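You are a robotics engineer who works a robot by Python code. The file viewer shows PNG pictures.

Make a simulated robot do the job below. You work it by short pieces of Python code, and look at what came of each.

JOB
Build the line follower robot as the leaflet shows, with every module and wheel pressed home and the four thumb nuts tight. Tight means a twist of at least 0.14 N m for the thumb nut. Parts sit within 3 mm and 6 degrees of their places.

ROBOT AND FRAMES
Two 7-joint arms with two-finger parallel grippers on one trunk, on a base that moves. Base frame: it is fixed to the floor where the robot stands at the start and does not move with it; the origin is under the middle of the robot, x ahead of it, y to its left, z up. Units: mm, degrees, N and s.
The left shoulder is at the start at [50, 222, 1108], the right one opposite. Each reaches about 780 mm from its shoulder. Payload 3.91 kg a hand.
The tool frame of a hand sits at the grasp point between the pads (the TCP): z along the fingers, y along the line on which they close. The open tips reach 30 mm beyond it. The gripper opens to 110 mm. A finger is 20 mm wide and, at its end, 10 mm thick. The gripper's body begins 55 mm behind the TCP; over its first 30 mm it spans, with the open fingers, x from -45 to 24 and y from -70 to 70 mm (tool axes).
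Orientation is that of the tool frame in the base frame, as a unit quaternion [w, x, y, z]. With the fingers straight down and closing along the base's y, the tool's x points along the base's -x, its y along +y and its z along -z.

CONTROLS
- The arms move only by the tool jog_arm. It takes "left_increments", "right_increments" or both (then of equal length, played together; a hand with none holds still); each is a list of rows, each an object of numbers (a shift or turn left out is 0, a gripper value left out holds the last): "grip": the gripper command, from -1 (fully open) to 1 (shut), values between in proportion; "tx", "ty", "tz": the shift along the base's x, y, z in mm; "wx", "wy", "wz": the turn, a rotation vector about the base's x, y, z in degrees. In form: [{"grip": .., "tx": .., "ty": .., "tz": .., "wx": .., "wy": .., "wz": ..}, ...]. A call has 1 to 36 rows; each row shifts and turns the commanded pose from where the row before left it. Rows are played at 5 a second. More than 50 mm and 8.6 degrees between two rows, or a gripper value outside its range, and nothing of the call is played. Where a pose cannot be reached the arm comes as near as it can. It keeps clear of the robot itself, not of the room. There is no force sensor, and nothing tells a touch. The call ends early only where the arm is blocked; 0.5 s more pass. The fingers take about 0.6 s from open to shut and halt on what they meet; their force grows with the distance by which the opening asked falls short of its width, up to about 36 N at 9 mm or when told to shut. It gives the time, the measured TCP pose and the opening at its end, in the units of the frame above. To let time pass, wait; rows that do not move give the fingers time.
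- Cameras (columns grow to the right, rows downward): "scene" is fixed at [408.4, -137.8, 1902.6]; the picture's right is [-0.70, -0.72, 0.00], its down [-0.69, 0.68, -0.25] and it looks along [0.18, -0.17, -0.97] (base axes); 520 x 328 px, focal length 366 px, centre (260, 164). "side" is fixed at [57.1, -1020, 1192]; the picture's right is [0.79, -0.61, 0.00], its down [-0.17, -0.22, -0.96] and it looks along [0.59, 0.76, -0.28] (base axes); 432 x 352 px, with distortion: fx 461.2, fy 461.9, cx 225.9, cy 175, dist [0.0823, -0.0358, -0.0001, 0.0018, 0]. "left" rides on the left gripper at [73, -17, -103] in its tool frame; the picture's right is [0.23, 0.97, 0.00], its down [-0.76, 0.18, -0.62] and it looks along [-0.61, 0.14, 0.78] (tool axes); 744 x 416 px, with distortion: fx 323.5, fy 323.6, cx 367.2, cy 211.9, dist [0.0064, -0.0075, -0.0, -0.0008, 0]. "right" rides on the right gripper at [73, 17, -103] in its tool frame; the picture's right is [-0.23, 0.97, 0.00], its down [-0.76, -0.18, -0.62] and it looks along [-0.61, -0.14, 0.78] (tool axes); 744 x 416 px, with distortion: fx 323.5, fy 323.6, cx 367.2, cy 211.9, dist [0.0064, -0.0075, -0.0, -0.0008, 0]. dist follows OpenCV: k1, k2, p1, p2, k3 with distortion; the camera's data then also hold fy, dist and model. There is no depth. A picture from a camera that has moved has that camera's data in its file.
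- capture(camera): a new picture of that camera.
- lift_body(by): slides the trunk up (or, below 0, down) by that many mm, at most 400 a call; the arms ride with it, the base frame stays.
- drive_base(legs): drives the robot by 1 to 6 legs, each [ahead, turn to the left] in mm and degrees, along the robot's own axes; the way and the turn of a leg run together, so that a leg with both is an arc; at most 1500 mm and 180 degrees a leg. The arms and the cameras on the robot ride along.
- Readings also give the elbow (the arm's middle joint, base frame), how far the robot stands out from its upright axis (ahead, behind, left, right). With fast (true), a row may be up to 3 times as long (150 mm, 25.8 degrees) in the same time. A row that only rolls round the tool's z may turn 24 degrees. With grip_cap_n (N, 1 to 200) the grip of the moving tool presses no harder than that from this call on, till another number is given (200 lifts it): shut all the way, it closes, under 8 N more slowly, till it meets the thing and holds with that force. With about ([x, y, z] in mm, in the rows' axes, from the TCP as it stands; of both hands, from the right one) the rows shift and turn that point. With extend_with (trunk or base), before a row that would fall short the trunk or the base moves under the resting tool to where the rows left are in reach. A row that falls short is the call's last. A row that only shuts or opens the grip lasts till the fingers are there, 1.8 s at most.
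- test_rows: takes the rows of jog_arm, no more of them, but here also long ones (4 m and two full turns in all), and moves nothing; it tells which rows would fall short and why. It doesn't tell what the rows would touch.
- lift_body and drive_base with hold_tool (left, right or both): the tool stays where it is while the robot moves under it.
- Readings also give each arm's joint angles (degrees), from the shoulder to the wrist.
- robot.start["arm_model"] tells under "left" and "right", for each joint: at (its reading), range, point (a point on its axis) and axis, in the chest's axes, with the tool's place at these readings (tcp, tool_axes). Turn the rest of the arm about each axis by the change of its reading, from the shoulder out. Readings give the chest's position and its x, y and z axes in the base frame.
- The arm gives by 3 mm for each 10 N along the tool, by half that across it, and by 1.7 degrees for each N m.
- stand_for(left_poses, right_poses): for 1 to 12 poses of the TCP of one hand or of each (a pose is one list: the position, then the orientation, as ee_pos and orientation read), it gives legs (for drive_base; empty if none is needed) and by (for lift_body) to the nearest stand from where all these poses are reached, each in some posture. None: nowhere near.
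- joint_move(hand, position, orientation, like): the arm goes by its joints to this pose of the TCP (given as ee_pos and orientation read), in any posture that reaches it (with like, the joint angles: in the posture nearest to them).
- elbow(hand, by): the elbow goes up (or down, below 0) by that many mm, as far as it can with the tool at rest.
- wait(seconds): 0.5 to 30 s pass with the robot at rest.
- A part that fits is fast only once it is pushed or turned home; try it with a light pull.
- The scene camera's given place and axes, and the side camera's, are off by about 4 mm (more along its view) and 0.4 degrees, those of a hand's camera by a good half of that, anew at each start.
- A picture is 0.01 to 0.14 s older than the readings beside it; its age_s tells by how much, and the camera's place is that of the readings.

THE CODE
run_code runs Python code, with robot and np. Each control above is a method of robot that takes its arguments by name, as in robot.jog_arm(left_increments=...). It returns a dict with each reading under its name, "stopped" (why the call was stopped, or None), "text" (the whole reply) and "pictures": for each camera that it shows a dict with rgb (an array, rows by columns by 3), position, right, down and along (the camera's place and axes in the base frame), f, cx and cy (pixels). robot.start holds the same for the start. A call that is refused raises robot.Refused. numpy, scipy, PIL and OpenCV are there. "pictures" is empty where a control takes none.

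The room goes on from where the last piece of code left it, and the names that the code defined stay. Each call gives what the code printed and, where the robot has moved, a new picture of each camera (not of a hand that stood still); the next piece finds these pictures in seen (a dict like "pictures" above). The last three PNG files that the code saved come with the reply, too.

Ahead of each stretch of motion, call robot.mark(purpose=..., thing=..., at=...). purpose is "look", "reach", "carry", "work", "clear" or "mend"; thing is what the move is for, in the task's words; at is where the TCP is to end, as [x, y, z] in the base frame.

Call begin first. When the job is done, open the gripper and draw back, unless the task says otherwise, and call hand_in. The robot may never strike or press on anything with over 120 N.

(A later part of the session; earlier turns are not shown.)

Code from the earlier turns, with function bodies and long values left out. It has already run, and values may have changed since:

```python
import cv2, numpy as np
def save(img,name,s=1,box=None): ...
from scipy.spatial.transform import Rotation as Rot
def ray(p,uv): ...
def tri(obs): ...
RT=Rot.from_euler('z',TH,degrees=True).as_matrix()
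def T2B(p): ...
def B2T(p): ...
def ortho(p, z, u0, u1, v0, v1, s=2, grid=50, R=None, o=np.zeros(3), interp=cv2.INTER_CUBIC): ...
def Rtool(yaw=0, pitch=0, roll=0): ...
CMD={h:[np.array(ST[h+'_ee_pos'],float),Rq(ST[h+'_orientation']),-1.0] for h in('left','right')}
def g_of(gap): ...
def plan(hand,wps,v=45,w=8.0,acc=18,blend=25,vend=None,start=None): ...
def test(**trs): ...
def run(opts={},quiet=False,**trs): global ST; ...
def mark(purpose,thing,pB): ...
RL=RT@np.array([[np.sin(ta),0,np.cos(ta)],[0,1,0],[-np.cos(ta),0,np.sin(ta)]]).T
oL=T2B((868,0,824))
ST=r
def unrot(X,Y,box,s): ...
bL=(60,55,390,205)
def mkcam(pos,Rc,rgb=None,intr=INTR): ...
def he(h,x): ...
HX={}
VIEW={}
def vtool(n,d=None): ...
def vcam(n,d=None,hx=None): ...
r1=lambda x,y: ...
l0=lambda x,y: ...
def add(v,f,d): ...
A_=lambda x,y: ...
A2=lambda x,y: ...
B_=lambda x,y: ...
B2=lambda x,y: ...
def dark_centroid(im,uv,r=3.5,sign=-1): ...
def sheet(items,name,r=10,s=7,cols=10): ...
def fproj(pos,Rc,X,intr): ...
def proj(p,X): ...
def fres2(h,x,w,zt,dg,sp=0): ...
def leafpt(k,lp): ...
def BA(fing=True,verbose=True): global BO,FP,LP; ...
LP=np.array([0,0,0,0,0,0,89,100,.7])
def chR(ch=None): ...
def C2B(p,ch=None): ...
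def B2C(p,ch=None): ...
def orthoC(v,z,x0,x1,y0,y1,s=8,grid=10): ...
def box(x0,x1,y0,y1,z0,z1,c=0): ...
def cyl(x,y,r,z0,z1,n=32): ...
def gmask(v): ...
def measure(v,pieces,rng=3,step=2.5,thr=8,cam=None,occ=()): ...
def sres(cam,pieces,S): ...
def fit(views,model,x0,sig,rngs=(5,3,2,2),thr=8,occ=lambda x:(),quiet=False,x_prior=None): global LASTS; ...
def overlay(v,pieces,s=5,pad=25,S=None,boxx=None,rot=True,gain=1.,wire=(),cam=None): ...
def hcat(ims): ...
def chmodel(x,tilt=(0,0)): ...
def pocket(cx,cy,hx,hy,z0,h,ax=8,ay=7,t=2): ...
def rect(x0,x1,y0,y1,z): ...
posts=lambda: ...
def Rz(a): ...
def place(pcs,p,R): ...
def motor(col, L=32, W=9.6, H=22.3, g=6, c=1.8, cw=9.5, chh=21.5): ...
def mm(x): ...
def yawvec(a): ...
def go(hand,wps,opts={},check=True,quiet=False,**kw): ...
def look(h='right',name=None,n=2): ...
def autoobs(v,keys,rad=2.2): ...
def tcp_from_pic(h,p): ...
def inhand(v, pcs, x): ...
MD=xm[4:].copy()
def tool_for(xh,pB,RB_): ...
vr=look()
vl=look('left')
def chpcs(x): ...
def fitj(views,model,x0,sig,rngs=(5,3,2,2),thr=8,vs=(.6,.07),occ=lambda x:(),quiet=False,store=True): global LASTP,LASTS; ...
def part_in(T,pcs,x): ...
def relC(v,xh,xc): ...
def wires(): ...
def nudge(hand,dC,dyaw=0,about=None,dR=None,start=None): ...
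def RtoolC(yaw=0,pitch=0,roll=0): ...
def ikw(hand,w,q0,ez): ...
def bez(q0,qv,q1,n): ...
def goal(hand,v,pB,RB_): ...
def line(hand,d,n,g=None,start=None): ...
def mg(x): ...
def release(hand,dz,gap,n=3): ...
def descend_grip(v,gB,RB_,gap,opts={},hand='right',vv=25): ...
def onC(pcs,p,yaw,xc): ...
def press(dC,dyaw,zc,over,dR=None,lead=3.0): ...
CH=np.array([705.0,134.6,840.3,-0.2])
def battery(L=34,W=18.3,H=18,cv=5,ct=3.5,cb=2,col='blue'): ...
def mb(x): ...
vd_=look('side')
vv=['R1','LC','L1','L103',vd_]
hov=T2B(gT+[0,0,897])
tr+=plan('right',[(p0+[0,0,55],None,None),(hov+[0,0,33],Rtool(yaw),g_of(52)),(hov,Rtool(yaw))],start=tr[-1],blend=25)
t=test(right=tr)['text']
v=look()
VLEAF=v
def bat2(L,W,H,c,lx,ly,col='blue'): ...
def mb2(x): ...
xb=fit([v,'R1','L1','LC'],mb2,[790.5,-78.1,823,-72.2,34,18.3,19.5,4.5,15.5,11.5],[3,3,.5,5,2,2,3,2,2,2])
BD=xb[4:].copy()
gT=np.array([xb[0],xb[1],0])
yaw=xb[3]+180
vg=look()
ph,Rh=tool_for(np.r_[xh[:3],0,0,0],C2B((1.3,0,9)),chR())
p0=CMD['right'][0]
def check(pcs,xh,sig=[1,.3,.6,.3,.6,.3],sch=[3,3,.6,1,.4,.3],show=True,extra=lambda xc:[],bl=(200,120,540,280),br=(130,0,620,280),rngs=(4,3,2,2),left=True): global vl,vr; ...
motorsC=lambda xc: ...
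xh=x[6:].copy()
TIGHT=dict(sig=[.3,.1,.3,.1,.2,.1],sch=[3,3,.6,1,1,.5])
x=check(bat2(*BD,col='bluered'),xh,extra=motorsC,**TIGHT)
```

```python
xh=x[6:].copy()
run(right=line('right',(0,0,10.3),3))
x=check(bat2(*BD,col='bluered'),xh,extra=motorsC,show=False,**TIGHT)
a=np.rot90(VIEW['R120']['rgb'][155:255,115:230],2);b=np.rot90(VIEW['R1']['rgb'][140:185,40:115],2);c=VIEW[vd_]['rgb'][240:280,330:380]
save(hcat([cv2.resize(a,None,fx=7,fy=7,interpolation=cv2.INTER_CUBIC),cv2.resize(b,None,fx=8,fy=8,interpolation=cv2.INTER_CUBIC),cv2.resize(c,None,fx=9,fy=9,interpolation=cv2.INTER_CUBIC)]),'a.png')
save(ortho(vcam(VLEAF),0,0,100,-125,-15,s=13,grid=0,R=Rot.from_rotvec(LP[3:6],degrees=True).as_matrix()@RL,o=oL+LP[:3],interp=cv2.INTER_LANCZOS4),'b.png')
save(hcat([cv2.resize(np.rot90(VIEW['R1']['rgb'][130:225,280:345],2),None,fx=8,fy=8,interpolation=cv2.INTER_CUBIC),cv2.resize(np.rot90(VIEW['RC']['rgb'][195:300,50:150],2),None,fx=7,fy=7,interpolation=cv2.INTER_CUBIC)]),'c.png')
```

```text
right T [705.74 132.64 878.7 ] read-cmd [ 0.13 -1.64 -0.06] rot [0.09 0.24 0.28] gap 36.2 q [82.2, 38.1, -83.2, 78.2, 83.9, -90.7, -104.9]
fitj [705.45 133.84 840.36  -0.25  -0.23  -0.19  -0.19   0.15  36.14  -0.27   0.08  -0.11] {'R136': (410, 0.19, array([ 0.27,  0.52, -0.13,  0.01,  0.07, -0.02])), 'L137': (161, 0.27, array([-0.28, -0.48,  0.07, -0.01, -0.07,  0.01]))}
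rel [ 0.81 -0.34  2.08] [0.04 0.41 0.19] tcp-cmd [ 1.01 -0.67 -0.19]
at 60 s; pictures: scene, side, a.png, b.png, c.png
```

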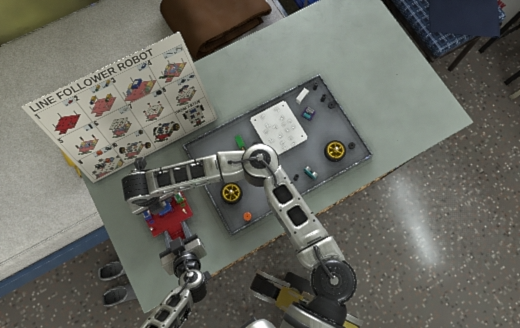

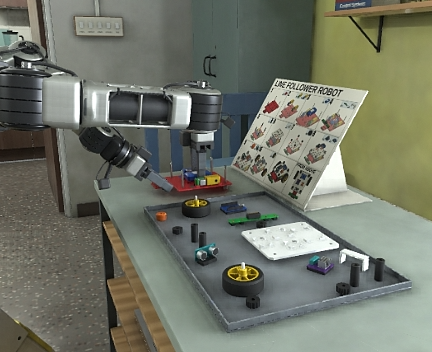

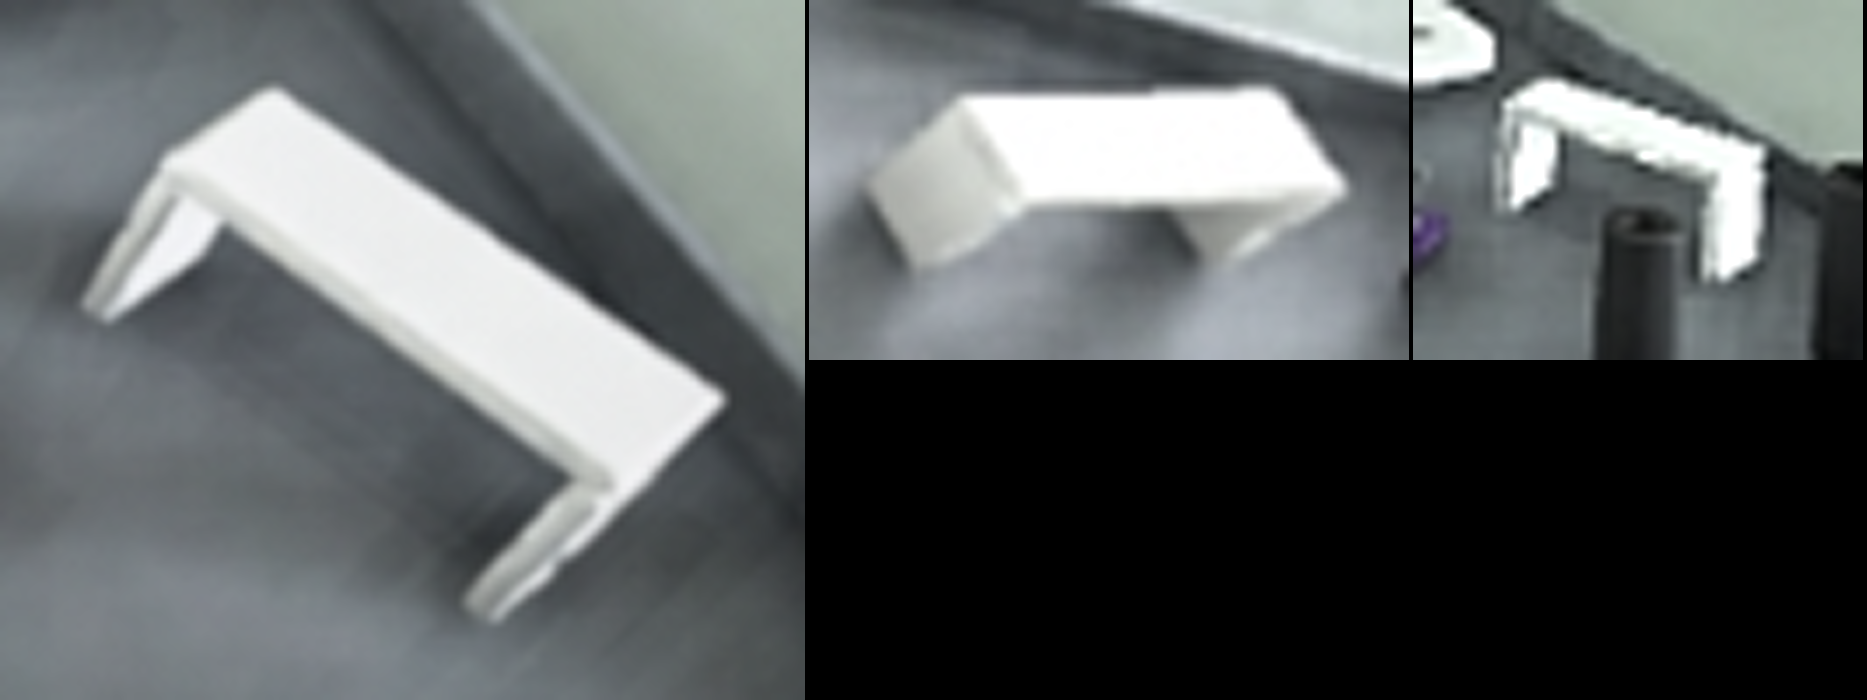

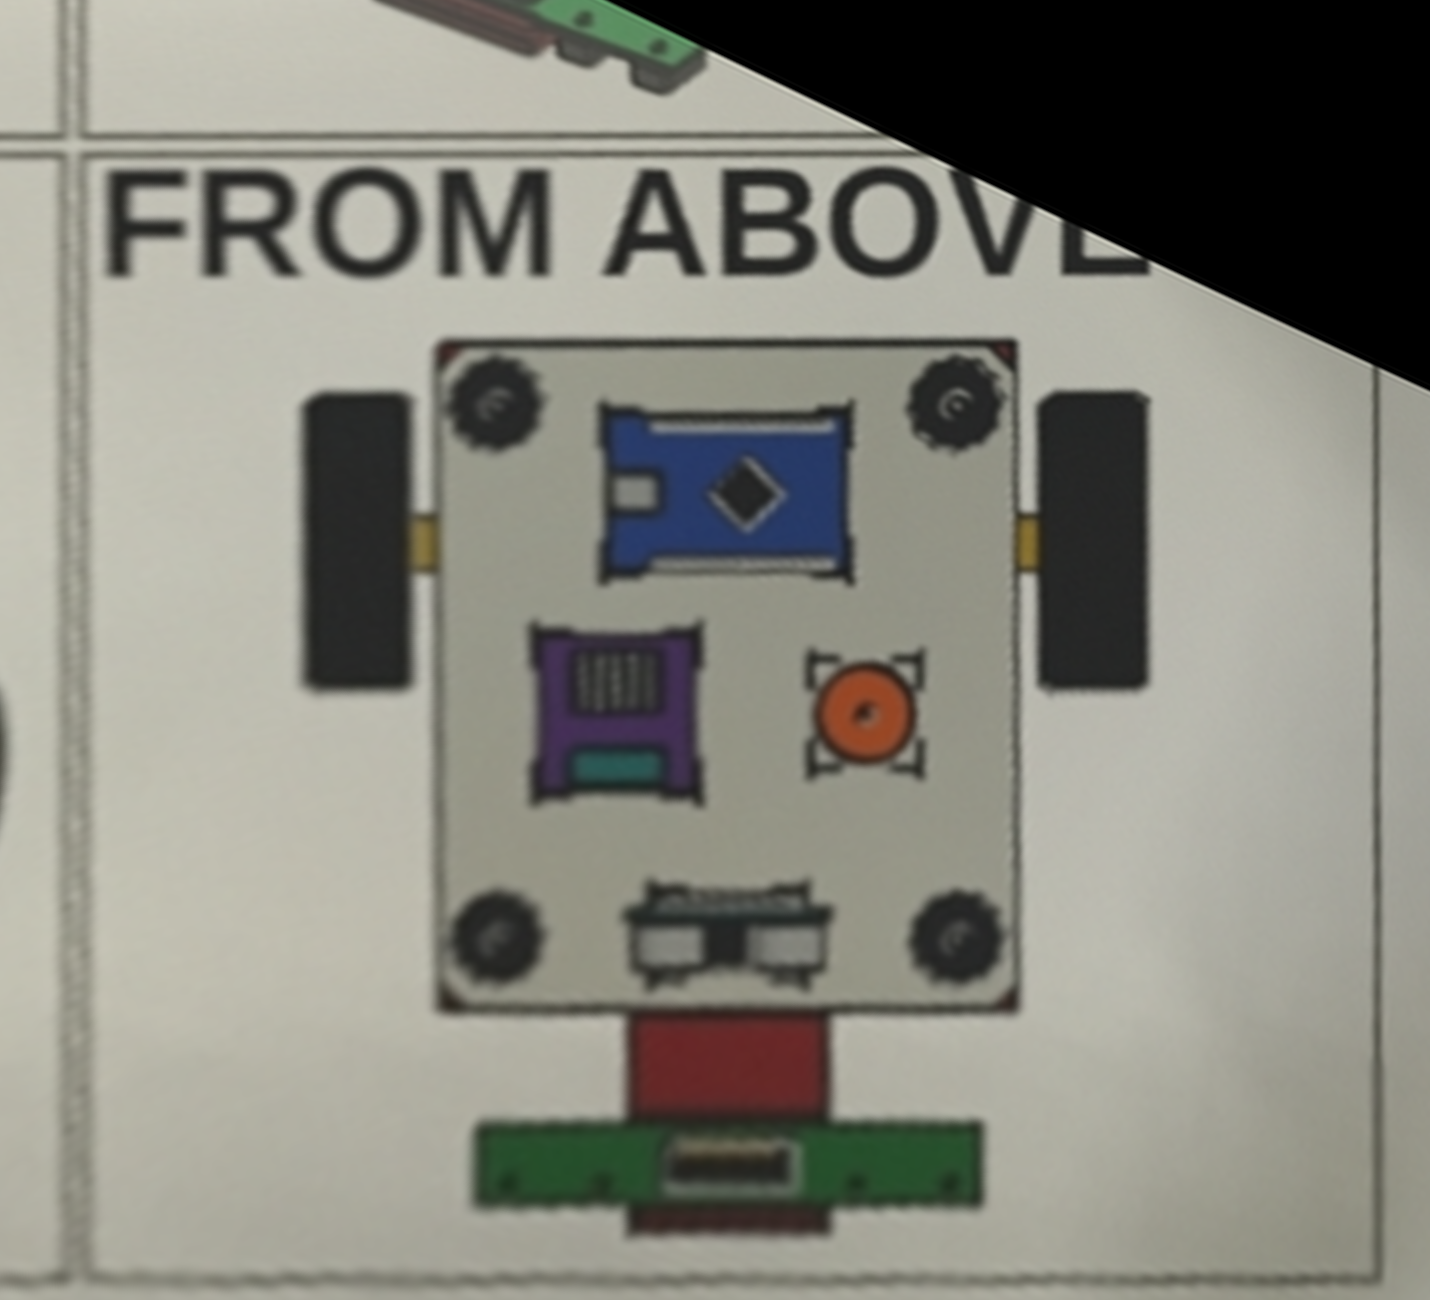

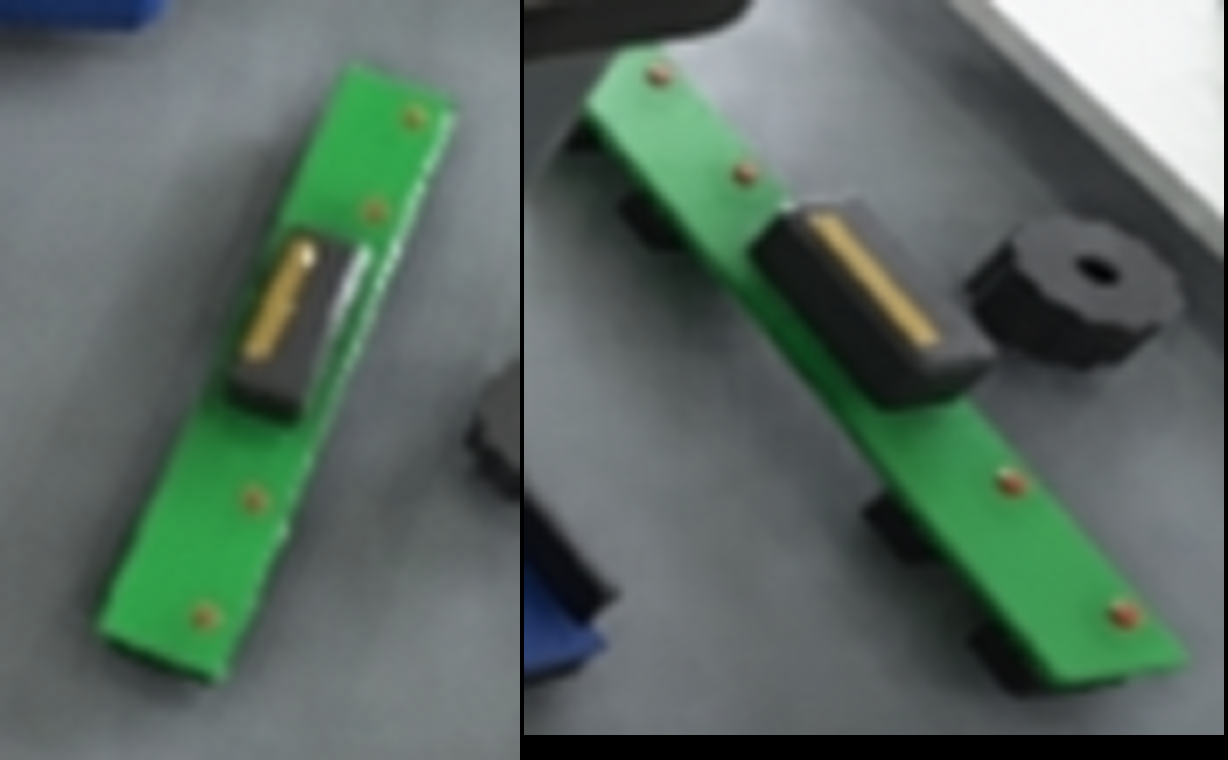

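```python
xh=x[6:].copy()
mark('mend','battery',CMD['right'][0]+[0,0,-2])
p,R,g=CMD['right'];p1,R1_=nudge('right',(.5,.3,7),-.15)
tr=[(p+[0,0,3],R,g),(p1,R1_,g),(p1,R1_,g)]
tr+=line('right',(0,0,-9.2),5,start=tr[-1])
run(right=tr)
x=check(bat2(*BD,col='bluered'),xh,extra=motorsC,show=False,**TIGHT)
```

```text
right T [708.32 133.84 881.7 ] read-cmd [ 2.21 -0.75  5.14] rot [-0.07 -0.36 -0.26] gap 36.2 q [82.3, 38.0, -83.0, 78.3, 83.3, -90.9, -104.2]
fitj [705.24 134.23 840.21  -0.45  -0.07  -0.11  -0.17   0.15  36.09  -0.27   0.08  -0.12] {'R138': (415, 0.21, array([-0.06,  0.69, -0.21,  0.05,  0.05, -0.  ])), 'L139': (155, 0.31, array([ 0.05, -0.66,  0.31, -0.04, -0.06, -0.01]))}
rel [2.23 0.14 5.54] [-0.15 -0.28 -0.3 ] tcp-cmd [ 1.32 -0.1   5.28]
at 62 s; pictures: scene, right, side
```

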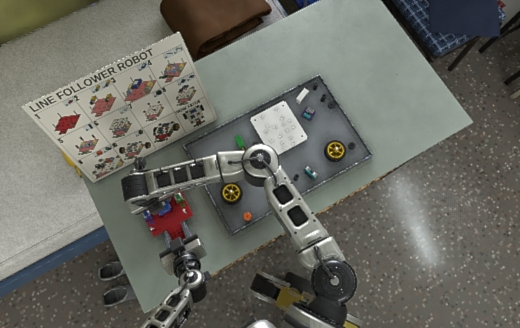

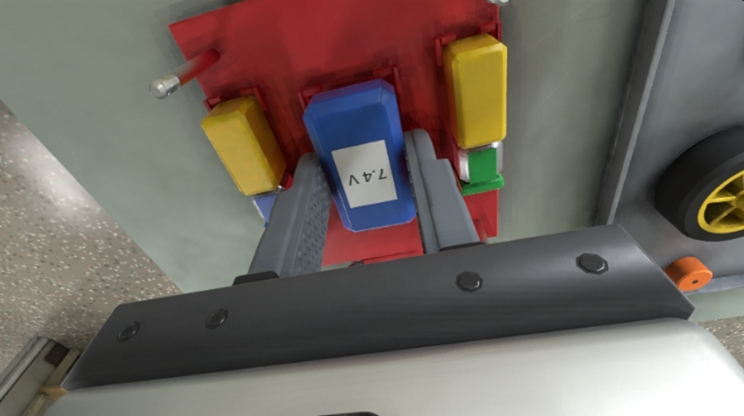

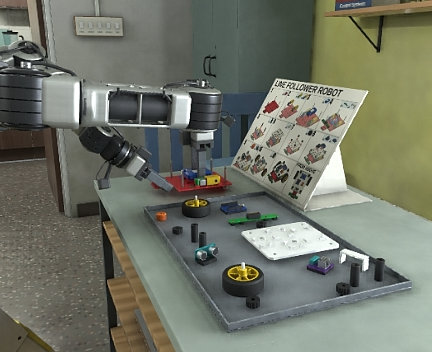

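```python
p,R,g=CMD['right'];p1,R1_=nudge('right',(0,0,6.5),.2);p2,_=nudge('right',(-1.2,-.4,6.5))
tr=[(p+[0,0,3.5],R,g),(p1,R1_,g),(p2,R1_,g),(p2,R1_,g)]
tr+=line('right',(0,0,-6.3),4,start=tr[-1])
run(right=tr)
x=check(bat2(*BD,col='bluered'),xh,extra=motorsC,show=False,**TIGHT)
```

```text
right T [705.97 134.15 876.  ] read-cmd [ 1.06 -0.04 -0.76] rot [0.   0.   0.23] gap 36.2 q [81.7, 38.2, -82.9, 78.6, 83.3, -90.7, -104.7]
fitj [704.82 134.56 840.09  -0.36  -0.16  -0.14  -0.3    0.12  36.33  -0.27   0.04  -0.1 ] {'R140': (403, 0.18, array([ 0.09,  0.29,  0.1 ,  0.03,  0.04, -0.01])), 'L141': (137, 0.23, array([-0.08, -0.3 ,  0.11, -0.03, -0.04,  0.  ]))}
rel [ 0.09 -0.27 -0.06] [-0.07  0.08  0.27] tcp-cmd [ 0.29  0.2  -0.41]
at 64 s; pictures: scene, right, side
```

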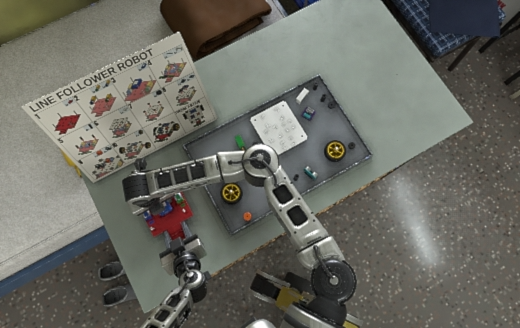

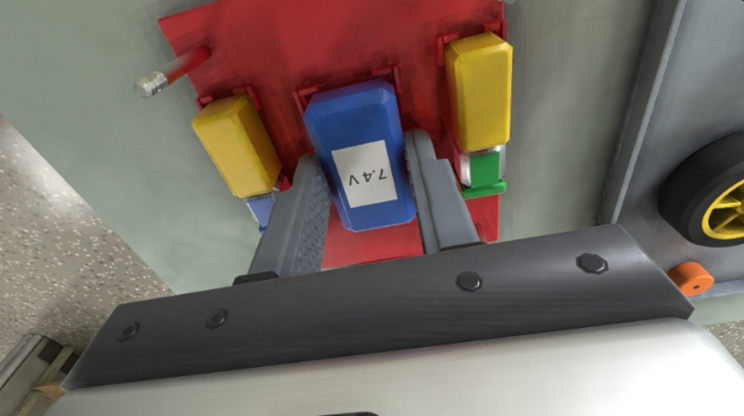

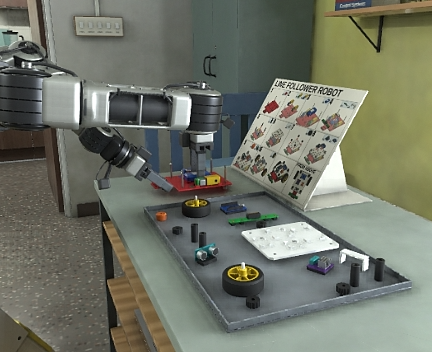

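```python
mark('work','battery',CMD['right'][0]+[0,0,-.5])
tr=line('right',(0,0,-10.5),4);tr+=[tr[-1]];tr+=line('right',(0,0,11.7),3,start=tr[-1])
run(right=tr)
x=check(bat2(*BD,col='bluered'),xh,extra=motorsC,show=False,**TIGHT)
def clipm(L=22.6,W=7,H=22.5,t=2.5,col='white'):
    # long axis = own y
    return [(box(-W,W,-L,L,H-t,H,.3),col),(box(-W,W,L-t,L,0,H-t,.3),col),(box(-W,W,-L,-L+t,0,H-t,.3),col)]
def mc(x): return place(clipm(*x[4:]),T2B(x[:3]),RT@Rz(x[3]))
vv=['R120','R1',vd_]
xcl=fit(vv,mc,[793,-393,823,23,23,7,22.5,2.5],[5,5,.5,8,2,2,3,1],rngs=(7,5,3,2,2),thr=15)
save(hcat([overlay(v,mc(xcl),s=7,pad=10,S=LASTS[v]) for v in vv]),'c.png')
```

```text
right T [705.68 133.66 878.7 ] read-cmd [ 0.77 -0.53  0.74] rot [0.   0.   0.23] gap 36.2 q [81.7, 38.1, -82.5, 78.6, 83.2, -91.0, -104.7]
fitj [704.67 134.17 840.2   -0.28  -0.18  -0.07  -0.24   0.14  36.19  -0.27   0.03  -0.1 ] {'R142': (399, 0.19, array([ 0.07,  0.86, -0.19,  0.03,  0.07, -0.01])), 'L143': (160, 0.27, array([-0.05, -0.84,  0.29, -0.03, -0.07, -0.01]))}
rel [ 0.33 -0.26  1.34] [-0.1   0.13  0.3 ] tcp-cmd [ 0.39 -0.13 -0.24]
fit [ 795.23 -396.9   823.8    23.02   22.57    7.66   22.5     3.2 ] {'R120': (97, 0.11), 'R1': (42, 0.28), 'D129': (35, 0.39)}
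at 66 s; pictures: scene, side, c.png
```

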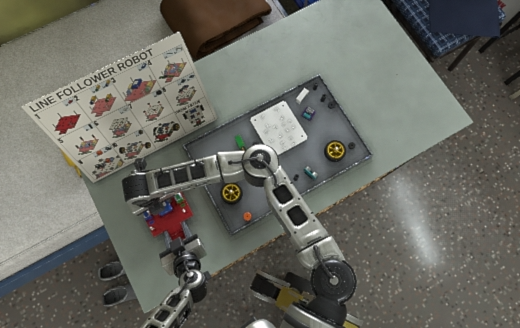

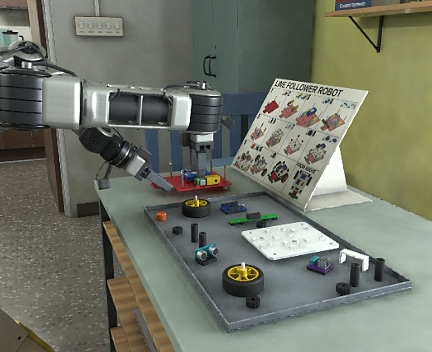

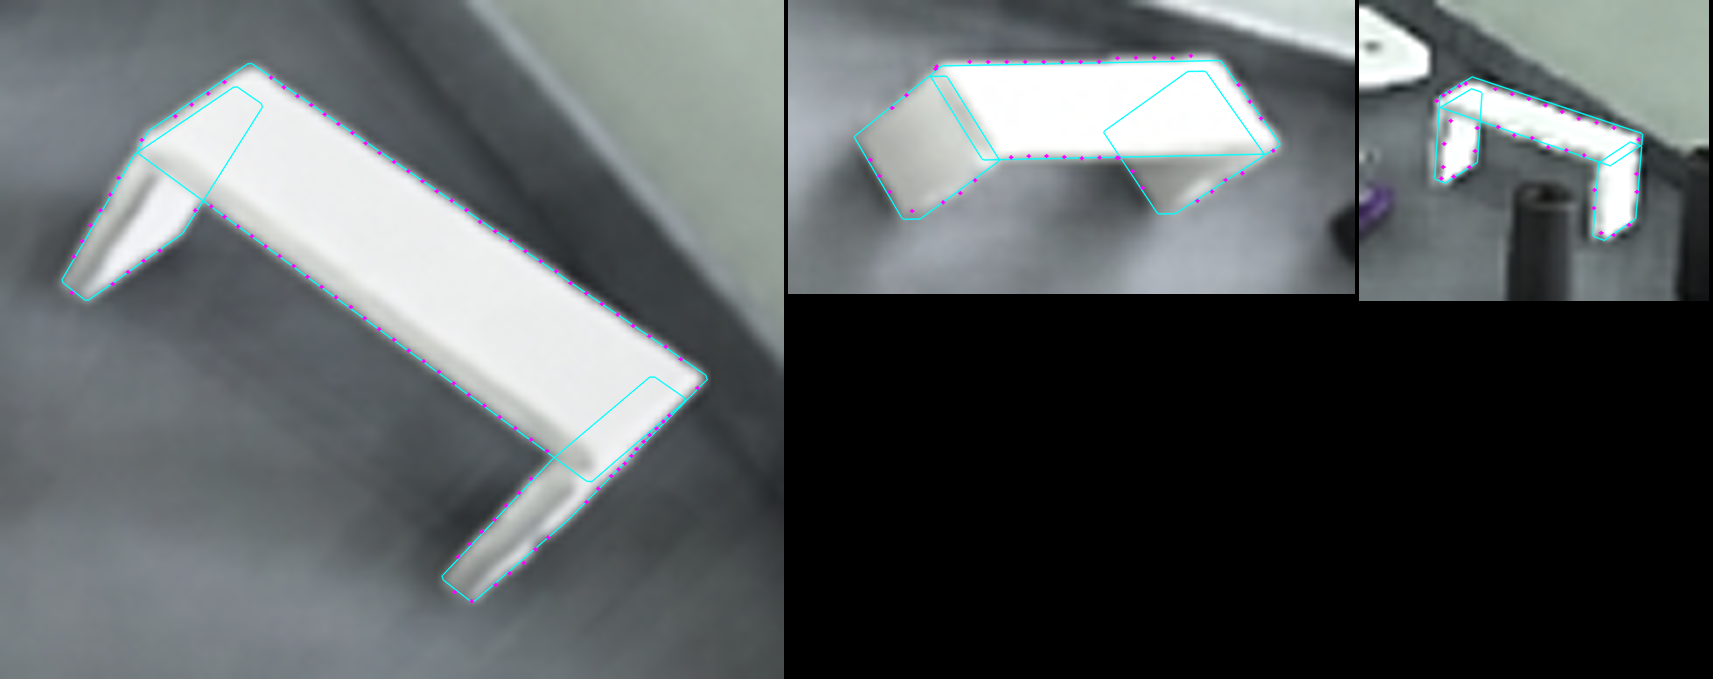

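```python
CLD=xcl[4:].copy()
def spacer(r=7,h=34,col='dark'): return [(cyl(0,0,r,0,h,24),col)]
def ms(x): return place(spacer(*x[3:]),T2B(x[:3]),np.eye(3))
SP={}
for k,uv,vv in(('sp3',(797,-446),['R120','R1',vd_]),('sp4',(753,-448),['R120','R1',vd_]),('sp1',(579.5,-198.3),['R100','R101','R1','L0']),('sp2',(579.2,-243.8),['R101','R1','L0','R0'])):
    SP[k]=fit(vv,ms,[*uv,823,7,34],[5,5,1,1,2],rngs=(7,5,3,2,2),thr=5)
    if k=='sp3': save(hcat([overlay(v,ms(SP[k]),s=7,pad=10,S=LASTS[v],gain=1.6) for v in vv]),'c.png')
for k in('sp3','sp4'): print(k,(SP[k][:3]-xcl[:3])@Rz(xcl[3]))
c=mkcam(*he('right',HX['right']))
for uv in[(394,171),(325,184),(409,255),(310,262),(388,168),(338,178)]:
    d=ray(c,uv);print(uv,c['position']+d*(10-c['position'][0])/d[0])
```

```text
fit [ 802.05 -449.86  823.41    6.45   35.15] {'R120': (59, 0.2), 'R1': (34, 0.21), 'D129': (27, 0.6)}
fit [ 754.99 -449.76  823.72    6.73   34.39] {'R120': (51, 0.13), 'R1': (28, 0.15), 'D129': (29, 0.48)}
fit [ 579.43 -198.24  822.9     6.74   35.71] {'R100': (26, 0.48), 'R101': (38, 0.25), 'R1': (24, 0.32), 'L0': (25, 0.06)}
fit [ 578.95 -243.38  823.29    6.67   36.39] {'R101': (33, 0.28), 'R1': (23, 0.21), 'L0': (32, 0.19), 'R0': (22, 0.16)}
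sp3 [-14.43 -51.41  -0.39]
sp4 [-57.71 -32.91  -0.08]
(394, 171) [10.   13.29 -0.37]
(325, 184) [ 10.   -13.3    0.31]
(409, 255) [ 10.    14.52 -42.96]
(310, 262) [ 10.   -13.5  -39.45]
(388, 168) [10.   11.2   2.56]
(338, 178) [10.   -8.33  2.72]
at 66 s; pictures: c.png
```

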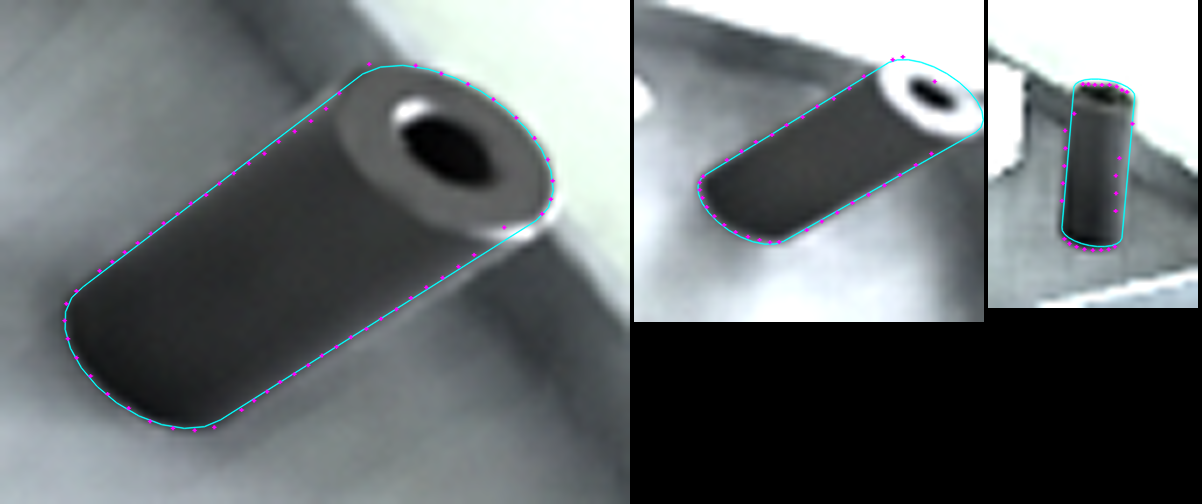

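```python
CH=np.array([704.9,134.4,840.25,-0.3])
yaw=xcl[3];gT=np.array([xcl[0],xcl[1],0]);hov=T2B(gT+[0,0,900]);p0=CMD['right'][0]
tr=release('right',-2.2,45,2)
tr+=plan('right',[(p0+[0,0,68],None,None),(T2B((760,-130,950)),Rtool(105),g_of(56)),(hov+[0,0,38],Rtool(yaw)),(hov,Rtool(yaw))],start=tr[-1],blend=28,w=8.4)
t=test(right=tr)['text'];print(t,len(tr));assert 'every row' in t
mark('reach','battery clip',T2B(gT+[0,0,861]))
run(right=tr)
v=look()
xcl=fit([v,'R120','R1'],mc,xcl,[3,3,.5,3,1,1,1,.5],thr=15);CLD=xcl[4:].copy()
save(overlay(v,mc(xcl),s=5,pad=40,S=LASTS[v]),'a.png')
```

```text
every row is in reach 26
right T [ 796.03 -397.09  900.3 ] read-cmd [ 0.8  -0.18  0.3 ] rot [-0.11 -0.04  0.17] gap 55.0 q [73.0, 88.8, -75.4, 52.4, 91.1, -87.9, -24.3]
fit [ 795.48 -397.15  823.91   23.12   22.49    7.94   22.25    2.97] {'R144': (118, 0.19), 'R120': (97, 0.31), 'R1': (43, 0.15)}
at 72 s; pictures: scene, right, side, a.png
```

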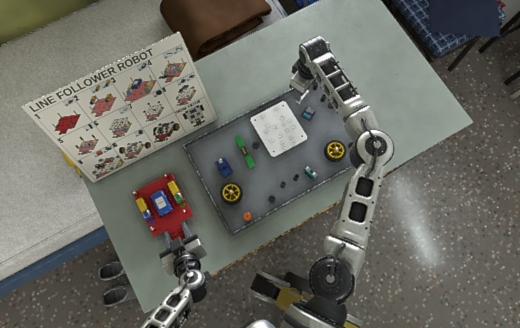

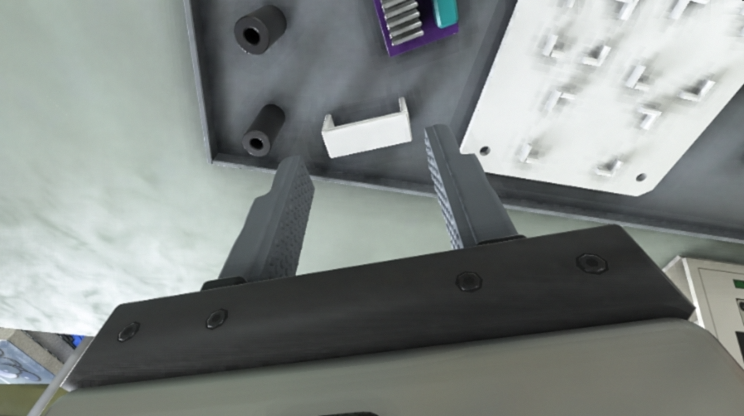

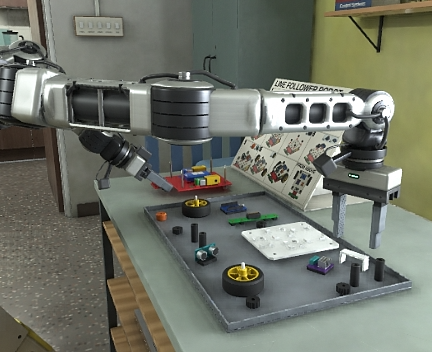

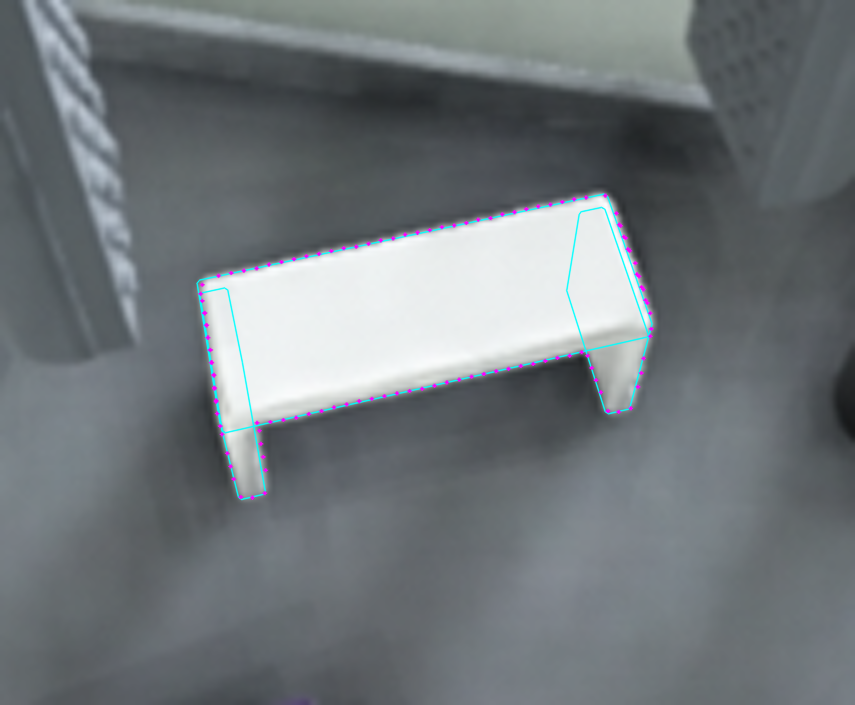

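```python
VCLIP=v
gT=np.array([xcl[0],xcl[1],0]);yaw=xcl[3]
descend_grip(v,T2B(gT+[0,0,861.5]),Rtool(yaw),55)
assert 42<ST['right_finger_gap']<47
vg=look();xh=fit([vg],lambda x:inhand(vg,clipm(*CLD),x),[0,0,37.8,0,0,0],[3,1,1.,.5,1,.5],thr=15)
ph,Rh=tool_for(np.r_[xh[:3],0,0,0],C2B((.6,0,23)),chR()@Rz(180))
p0=CMD['right'][0]
mark('carry','battery clip',ph-[0,0,23])
go('right',[(p0+[0,0,70],None),(ph+[0,0,45],Rh),(ph,Rh)],blend=25,vend=10)
batC=lambda xc:onC(battery(BD[0],BD[1],BD[2],BD[3],BD[3],BD[3],'bluered'),(.4,-.2,-.5),0,xc)
x=check(clipm(*CLD),xh,extra=lambda xc:motorsC(xc)+batC(xc))
```

```text
right T [ 795.12 -395.98  861.  ] read-cmd [ 0.97  0.61 -0.73] rot [-0.11 -0.04  0.08] gap 44.1 q [67.7, 88.2, -78.9, 52.0, 96.3, -80.7, -24.6]
fit [-0.87 -0.07 37.73 -0.11 -0.26  0.06] {'R145': (85, 0.08)}
right T [706.6  134.11 900.5 ] read-cmd [ 1.97 -0.36 -0.48] rot [ 0.13 -0.1   0.18] gap 44.1 q [79.4, 37.5, -74.6, 79.0, 80.0, -96.8, 75.0]
fitj [704.94 134.63 840.13  -0.2    0.05  -0.07   0.04   0.12  36.46  -0.18   0.34   0.16] {'R146': (441, 0.22, array([ 0.19,  0.3 , -0.25, -0.06,  0.05, -0.02])), 'L147': (166, 0.29, array([-0.2 , -0.31,  0.38,  0.07, -0.06,  0.01]))}
rel [ 1.86  0.19 23.99] [ -0.21  -0.36 179.95] tcp-cmd [ 2.16  0.15 -0.41]
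at 78 s; pictures: scene, right, side, a.png, b.png
```

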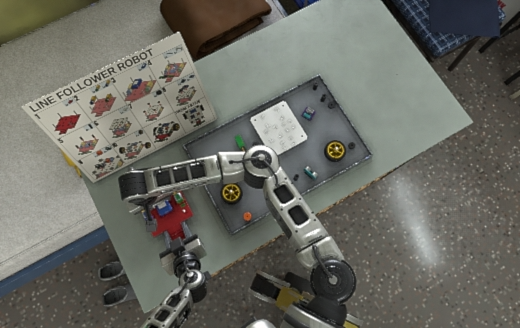

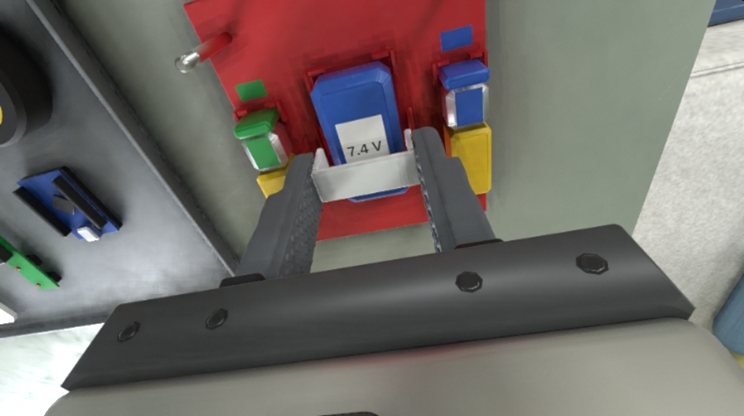

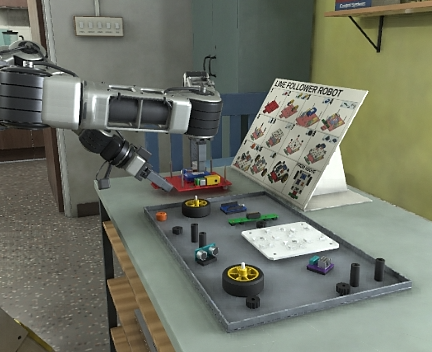

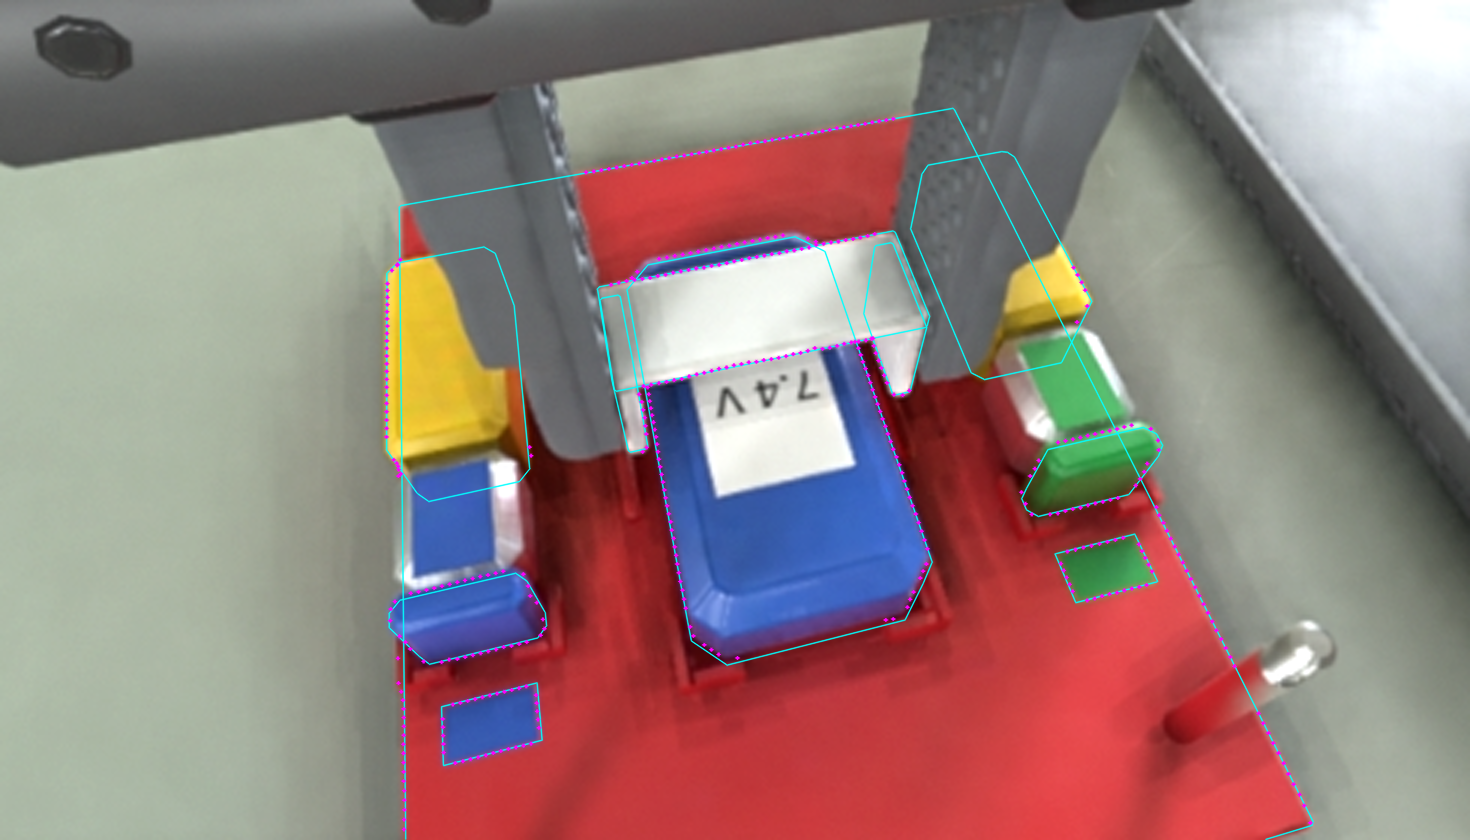

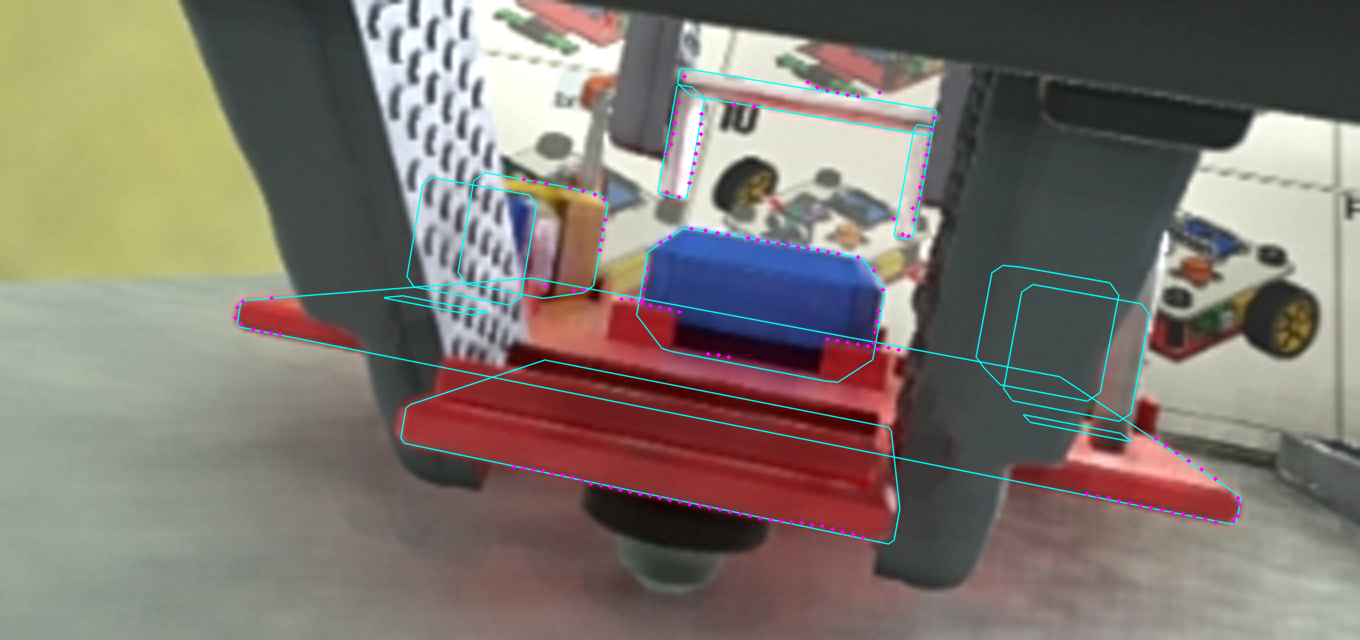

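```python
exC=lambda xc:motorsC(xc)+batC(xc)
x=check(clipm(*CLD),xh,extra=exC,left=False,show=False,**TIGHT)
rel,ang=relC(vr,x[6:],x[:6])
mark('work','battery clip',CMD['right'][0]+[0,0,-23])
p,R,g=CMD['right'];p1,R1_=nudge('right',(1.0-rel[0],-rel[1],-2))
tr=[(p1,R1_,g)];tr+=line('right',(0,0,-(rel[2]-2-5)),3,start=tr[-1]);tr+=line('right',(0,0,-5),3,start=tr[-1]);tr+=line('right',(0,0,-7.5),3,start=tr[-1])
run(right=tr)
x=check(clipm(*CLD),xh,extra=exC,left=False,**TIGHT)
save(np.rot90(VIEW[vl]['rgb'][150:260,280:460],2).copy(),'b.png',7)
```

```text
fitj [704.83 134.38 840.37  -0.11   0.38  -0.1   -0.91  -0.03  37.68  -0.13  -0.22   0.08] {'R148': (444, 0.23, array([ 0.  ,  0.  , -0.12, -0.  ,  0.  , -0.  ]))}
rel [ 2.84  0.13 22.65] [  0.09   0.2  179.95] tcp-cmd [ 2.05 -0.2  -0.28]
right T [704.75 134.45 877.4 ] read-cmd [1.96 0.09 6.57] rot [-0.1  -0.13  0.07] gap 44.1 q [76.9, 37.4, -75.9, 78.5, 78.4, -93.7, 74.8]
fitj [704.15 133.96 840.32  -0.26   0.23   0.16  -1.01   0.01  37.82  -0.11  -0.13   0.05] {'R150': (413, 0.23, array([ 0.03,  0.01, -0.07, -0.  , -0.  , -0.  ]))}
rel [ 2.23 -0.05 -0.46] [   0.21    0.43 -179.92] tcp-cmd [ 2.48 -0.4   6.84]
at 80 s; pictures: scene, right, side, a.png, b.png
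```

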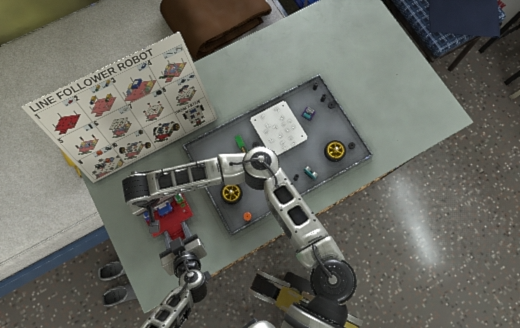

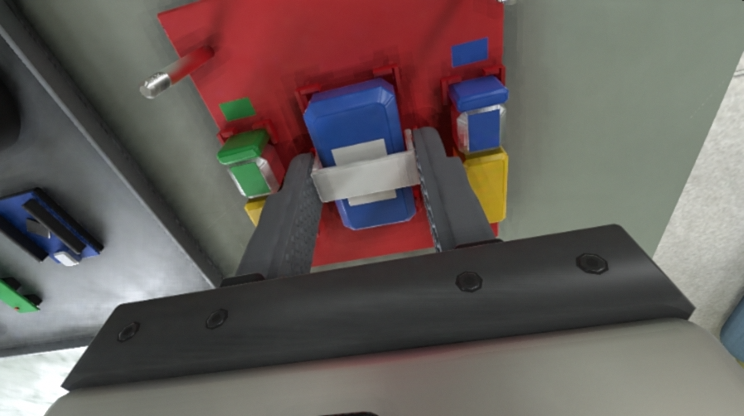

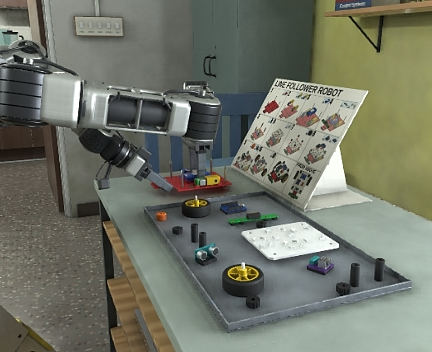

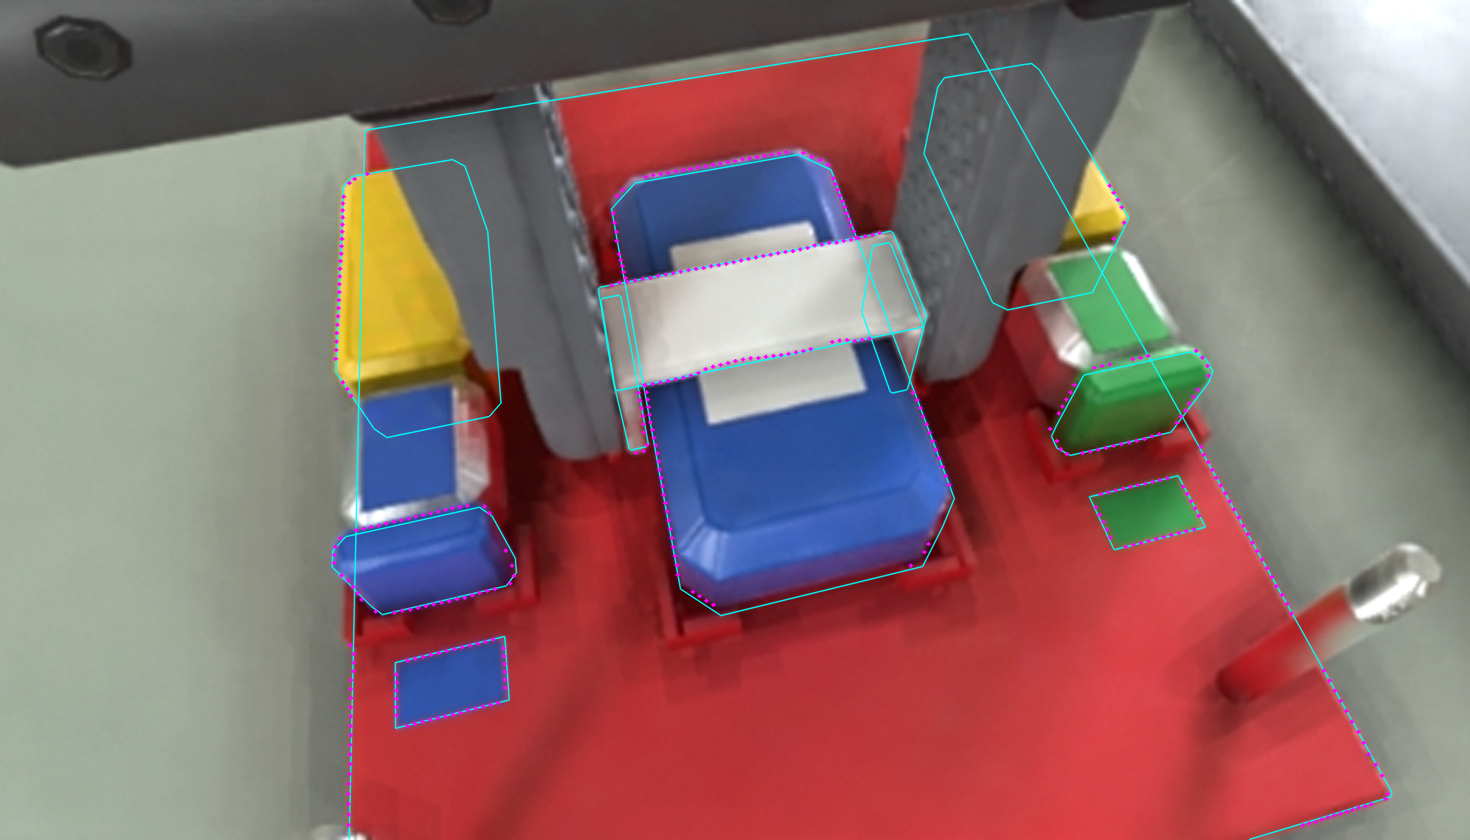

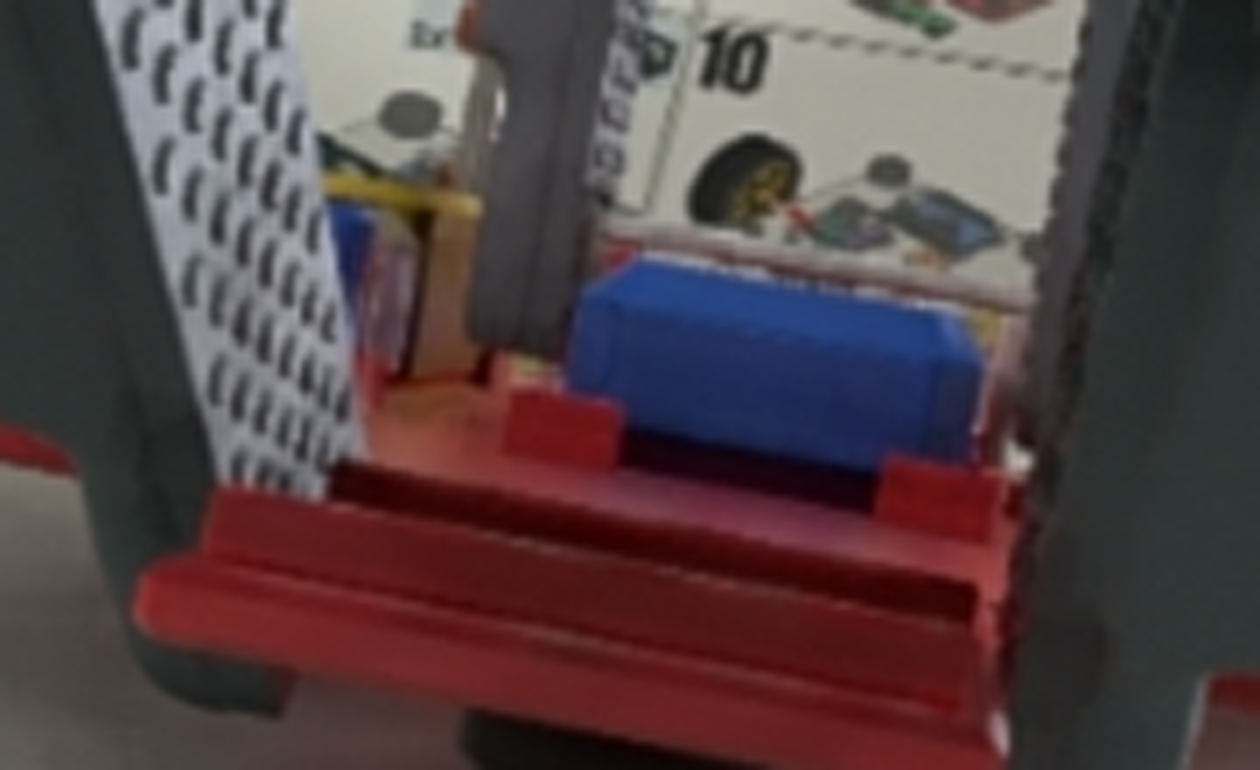

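```python
xh=x[6:].copy()
run(right=line('right',(0,0,9.4),3))
x=check(clipm(*CLD),xh,extra=exC,left=False,show=False,**TIGHT)
def sensor(L=55,W=9.2,t=2,cl=14.5,cw=5.5,chh=9,cx=0,col='green',con='dark'):
    # own frame: z=0 under the board, long axis y, -x = front (dots)
    return [(box(-W,W,-L,L,0,t,.3),col),(box(cx-cw,cx+cw,-cl,cl,t,t+chh,1.),con)]
def msn(x): return place(sensor(*x[4:]),T2B(x[:3]),RT@Rz(x[3]))
vv=['R1','RC','LC','L103','R146']
xs=fit(vv,msn,[726.5,-149,827.5,86,55,9.2,2,14.5,5.5,9,0],[4,4,2,4,2,1,1,2,1,2,1],rngs=(5,3,2,2),thr=8)
save(hcat([overlay(v,msn(xs),s=6,pad=8,S=LASTS[v],gain=1.3) for v in vv[:3]]),'c.png')
print('caster',B2C(tri([(vcam('LC'),unrot(1232,643,bL,5)),(vcam('L133'),unrot(668,592,(200,120,540,280),4))])[0]))
```

```text
right T [704.49 134.28 877.4 ] read-cmd [ 1.7  -0.08 -2.83] rot [-0.11 -0.01  0.07] gap 44.1 q [76.9, 37.5, -75.8, 78.7, 78.6, -93.9, 74.9]
fitj [703.73 133.93 840.32  -0.33   0.32   0.09  -1.1    0.08  37.98  -0.1   -0.03   0.05] {'R152': (414, 0.23, array([ 0.05,  0.01, -0.07, -0.  , -0.  ,  0.  ]))}
rel [ 2.32  0.01 -0.64] [   0.28    0.13 -179.86] tcp-cmd [ 2.15 -0.45 -2.58]
fit [ 727.65 -151.87  830.29   86.49   54.94    9.04    1.42   13.63   10.     10.7     1.94] {'R1': (67, 0.16), 'RC': (90, 0.24), 'LC': (53, 0.42), 'L103': (49, 0.46), 'R146': (63, 0.28)}
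caster [-88.93  -0.58 -21.37]
at 81 s; pictures: scene, side, c.png
```

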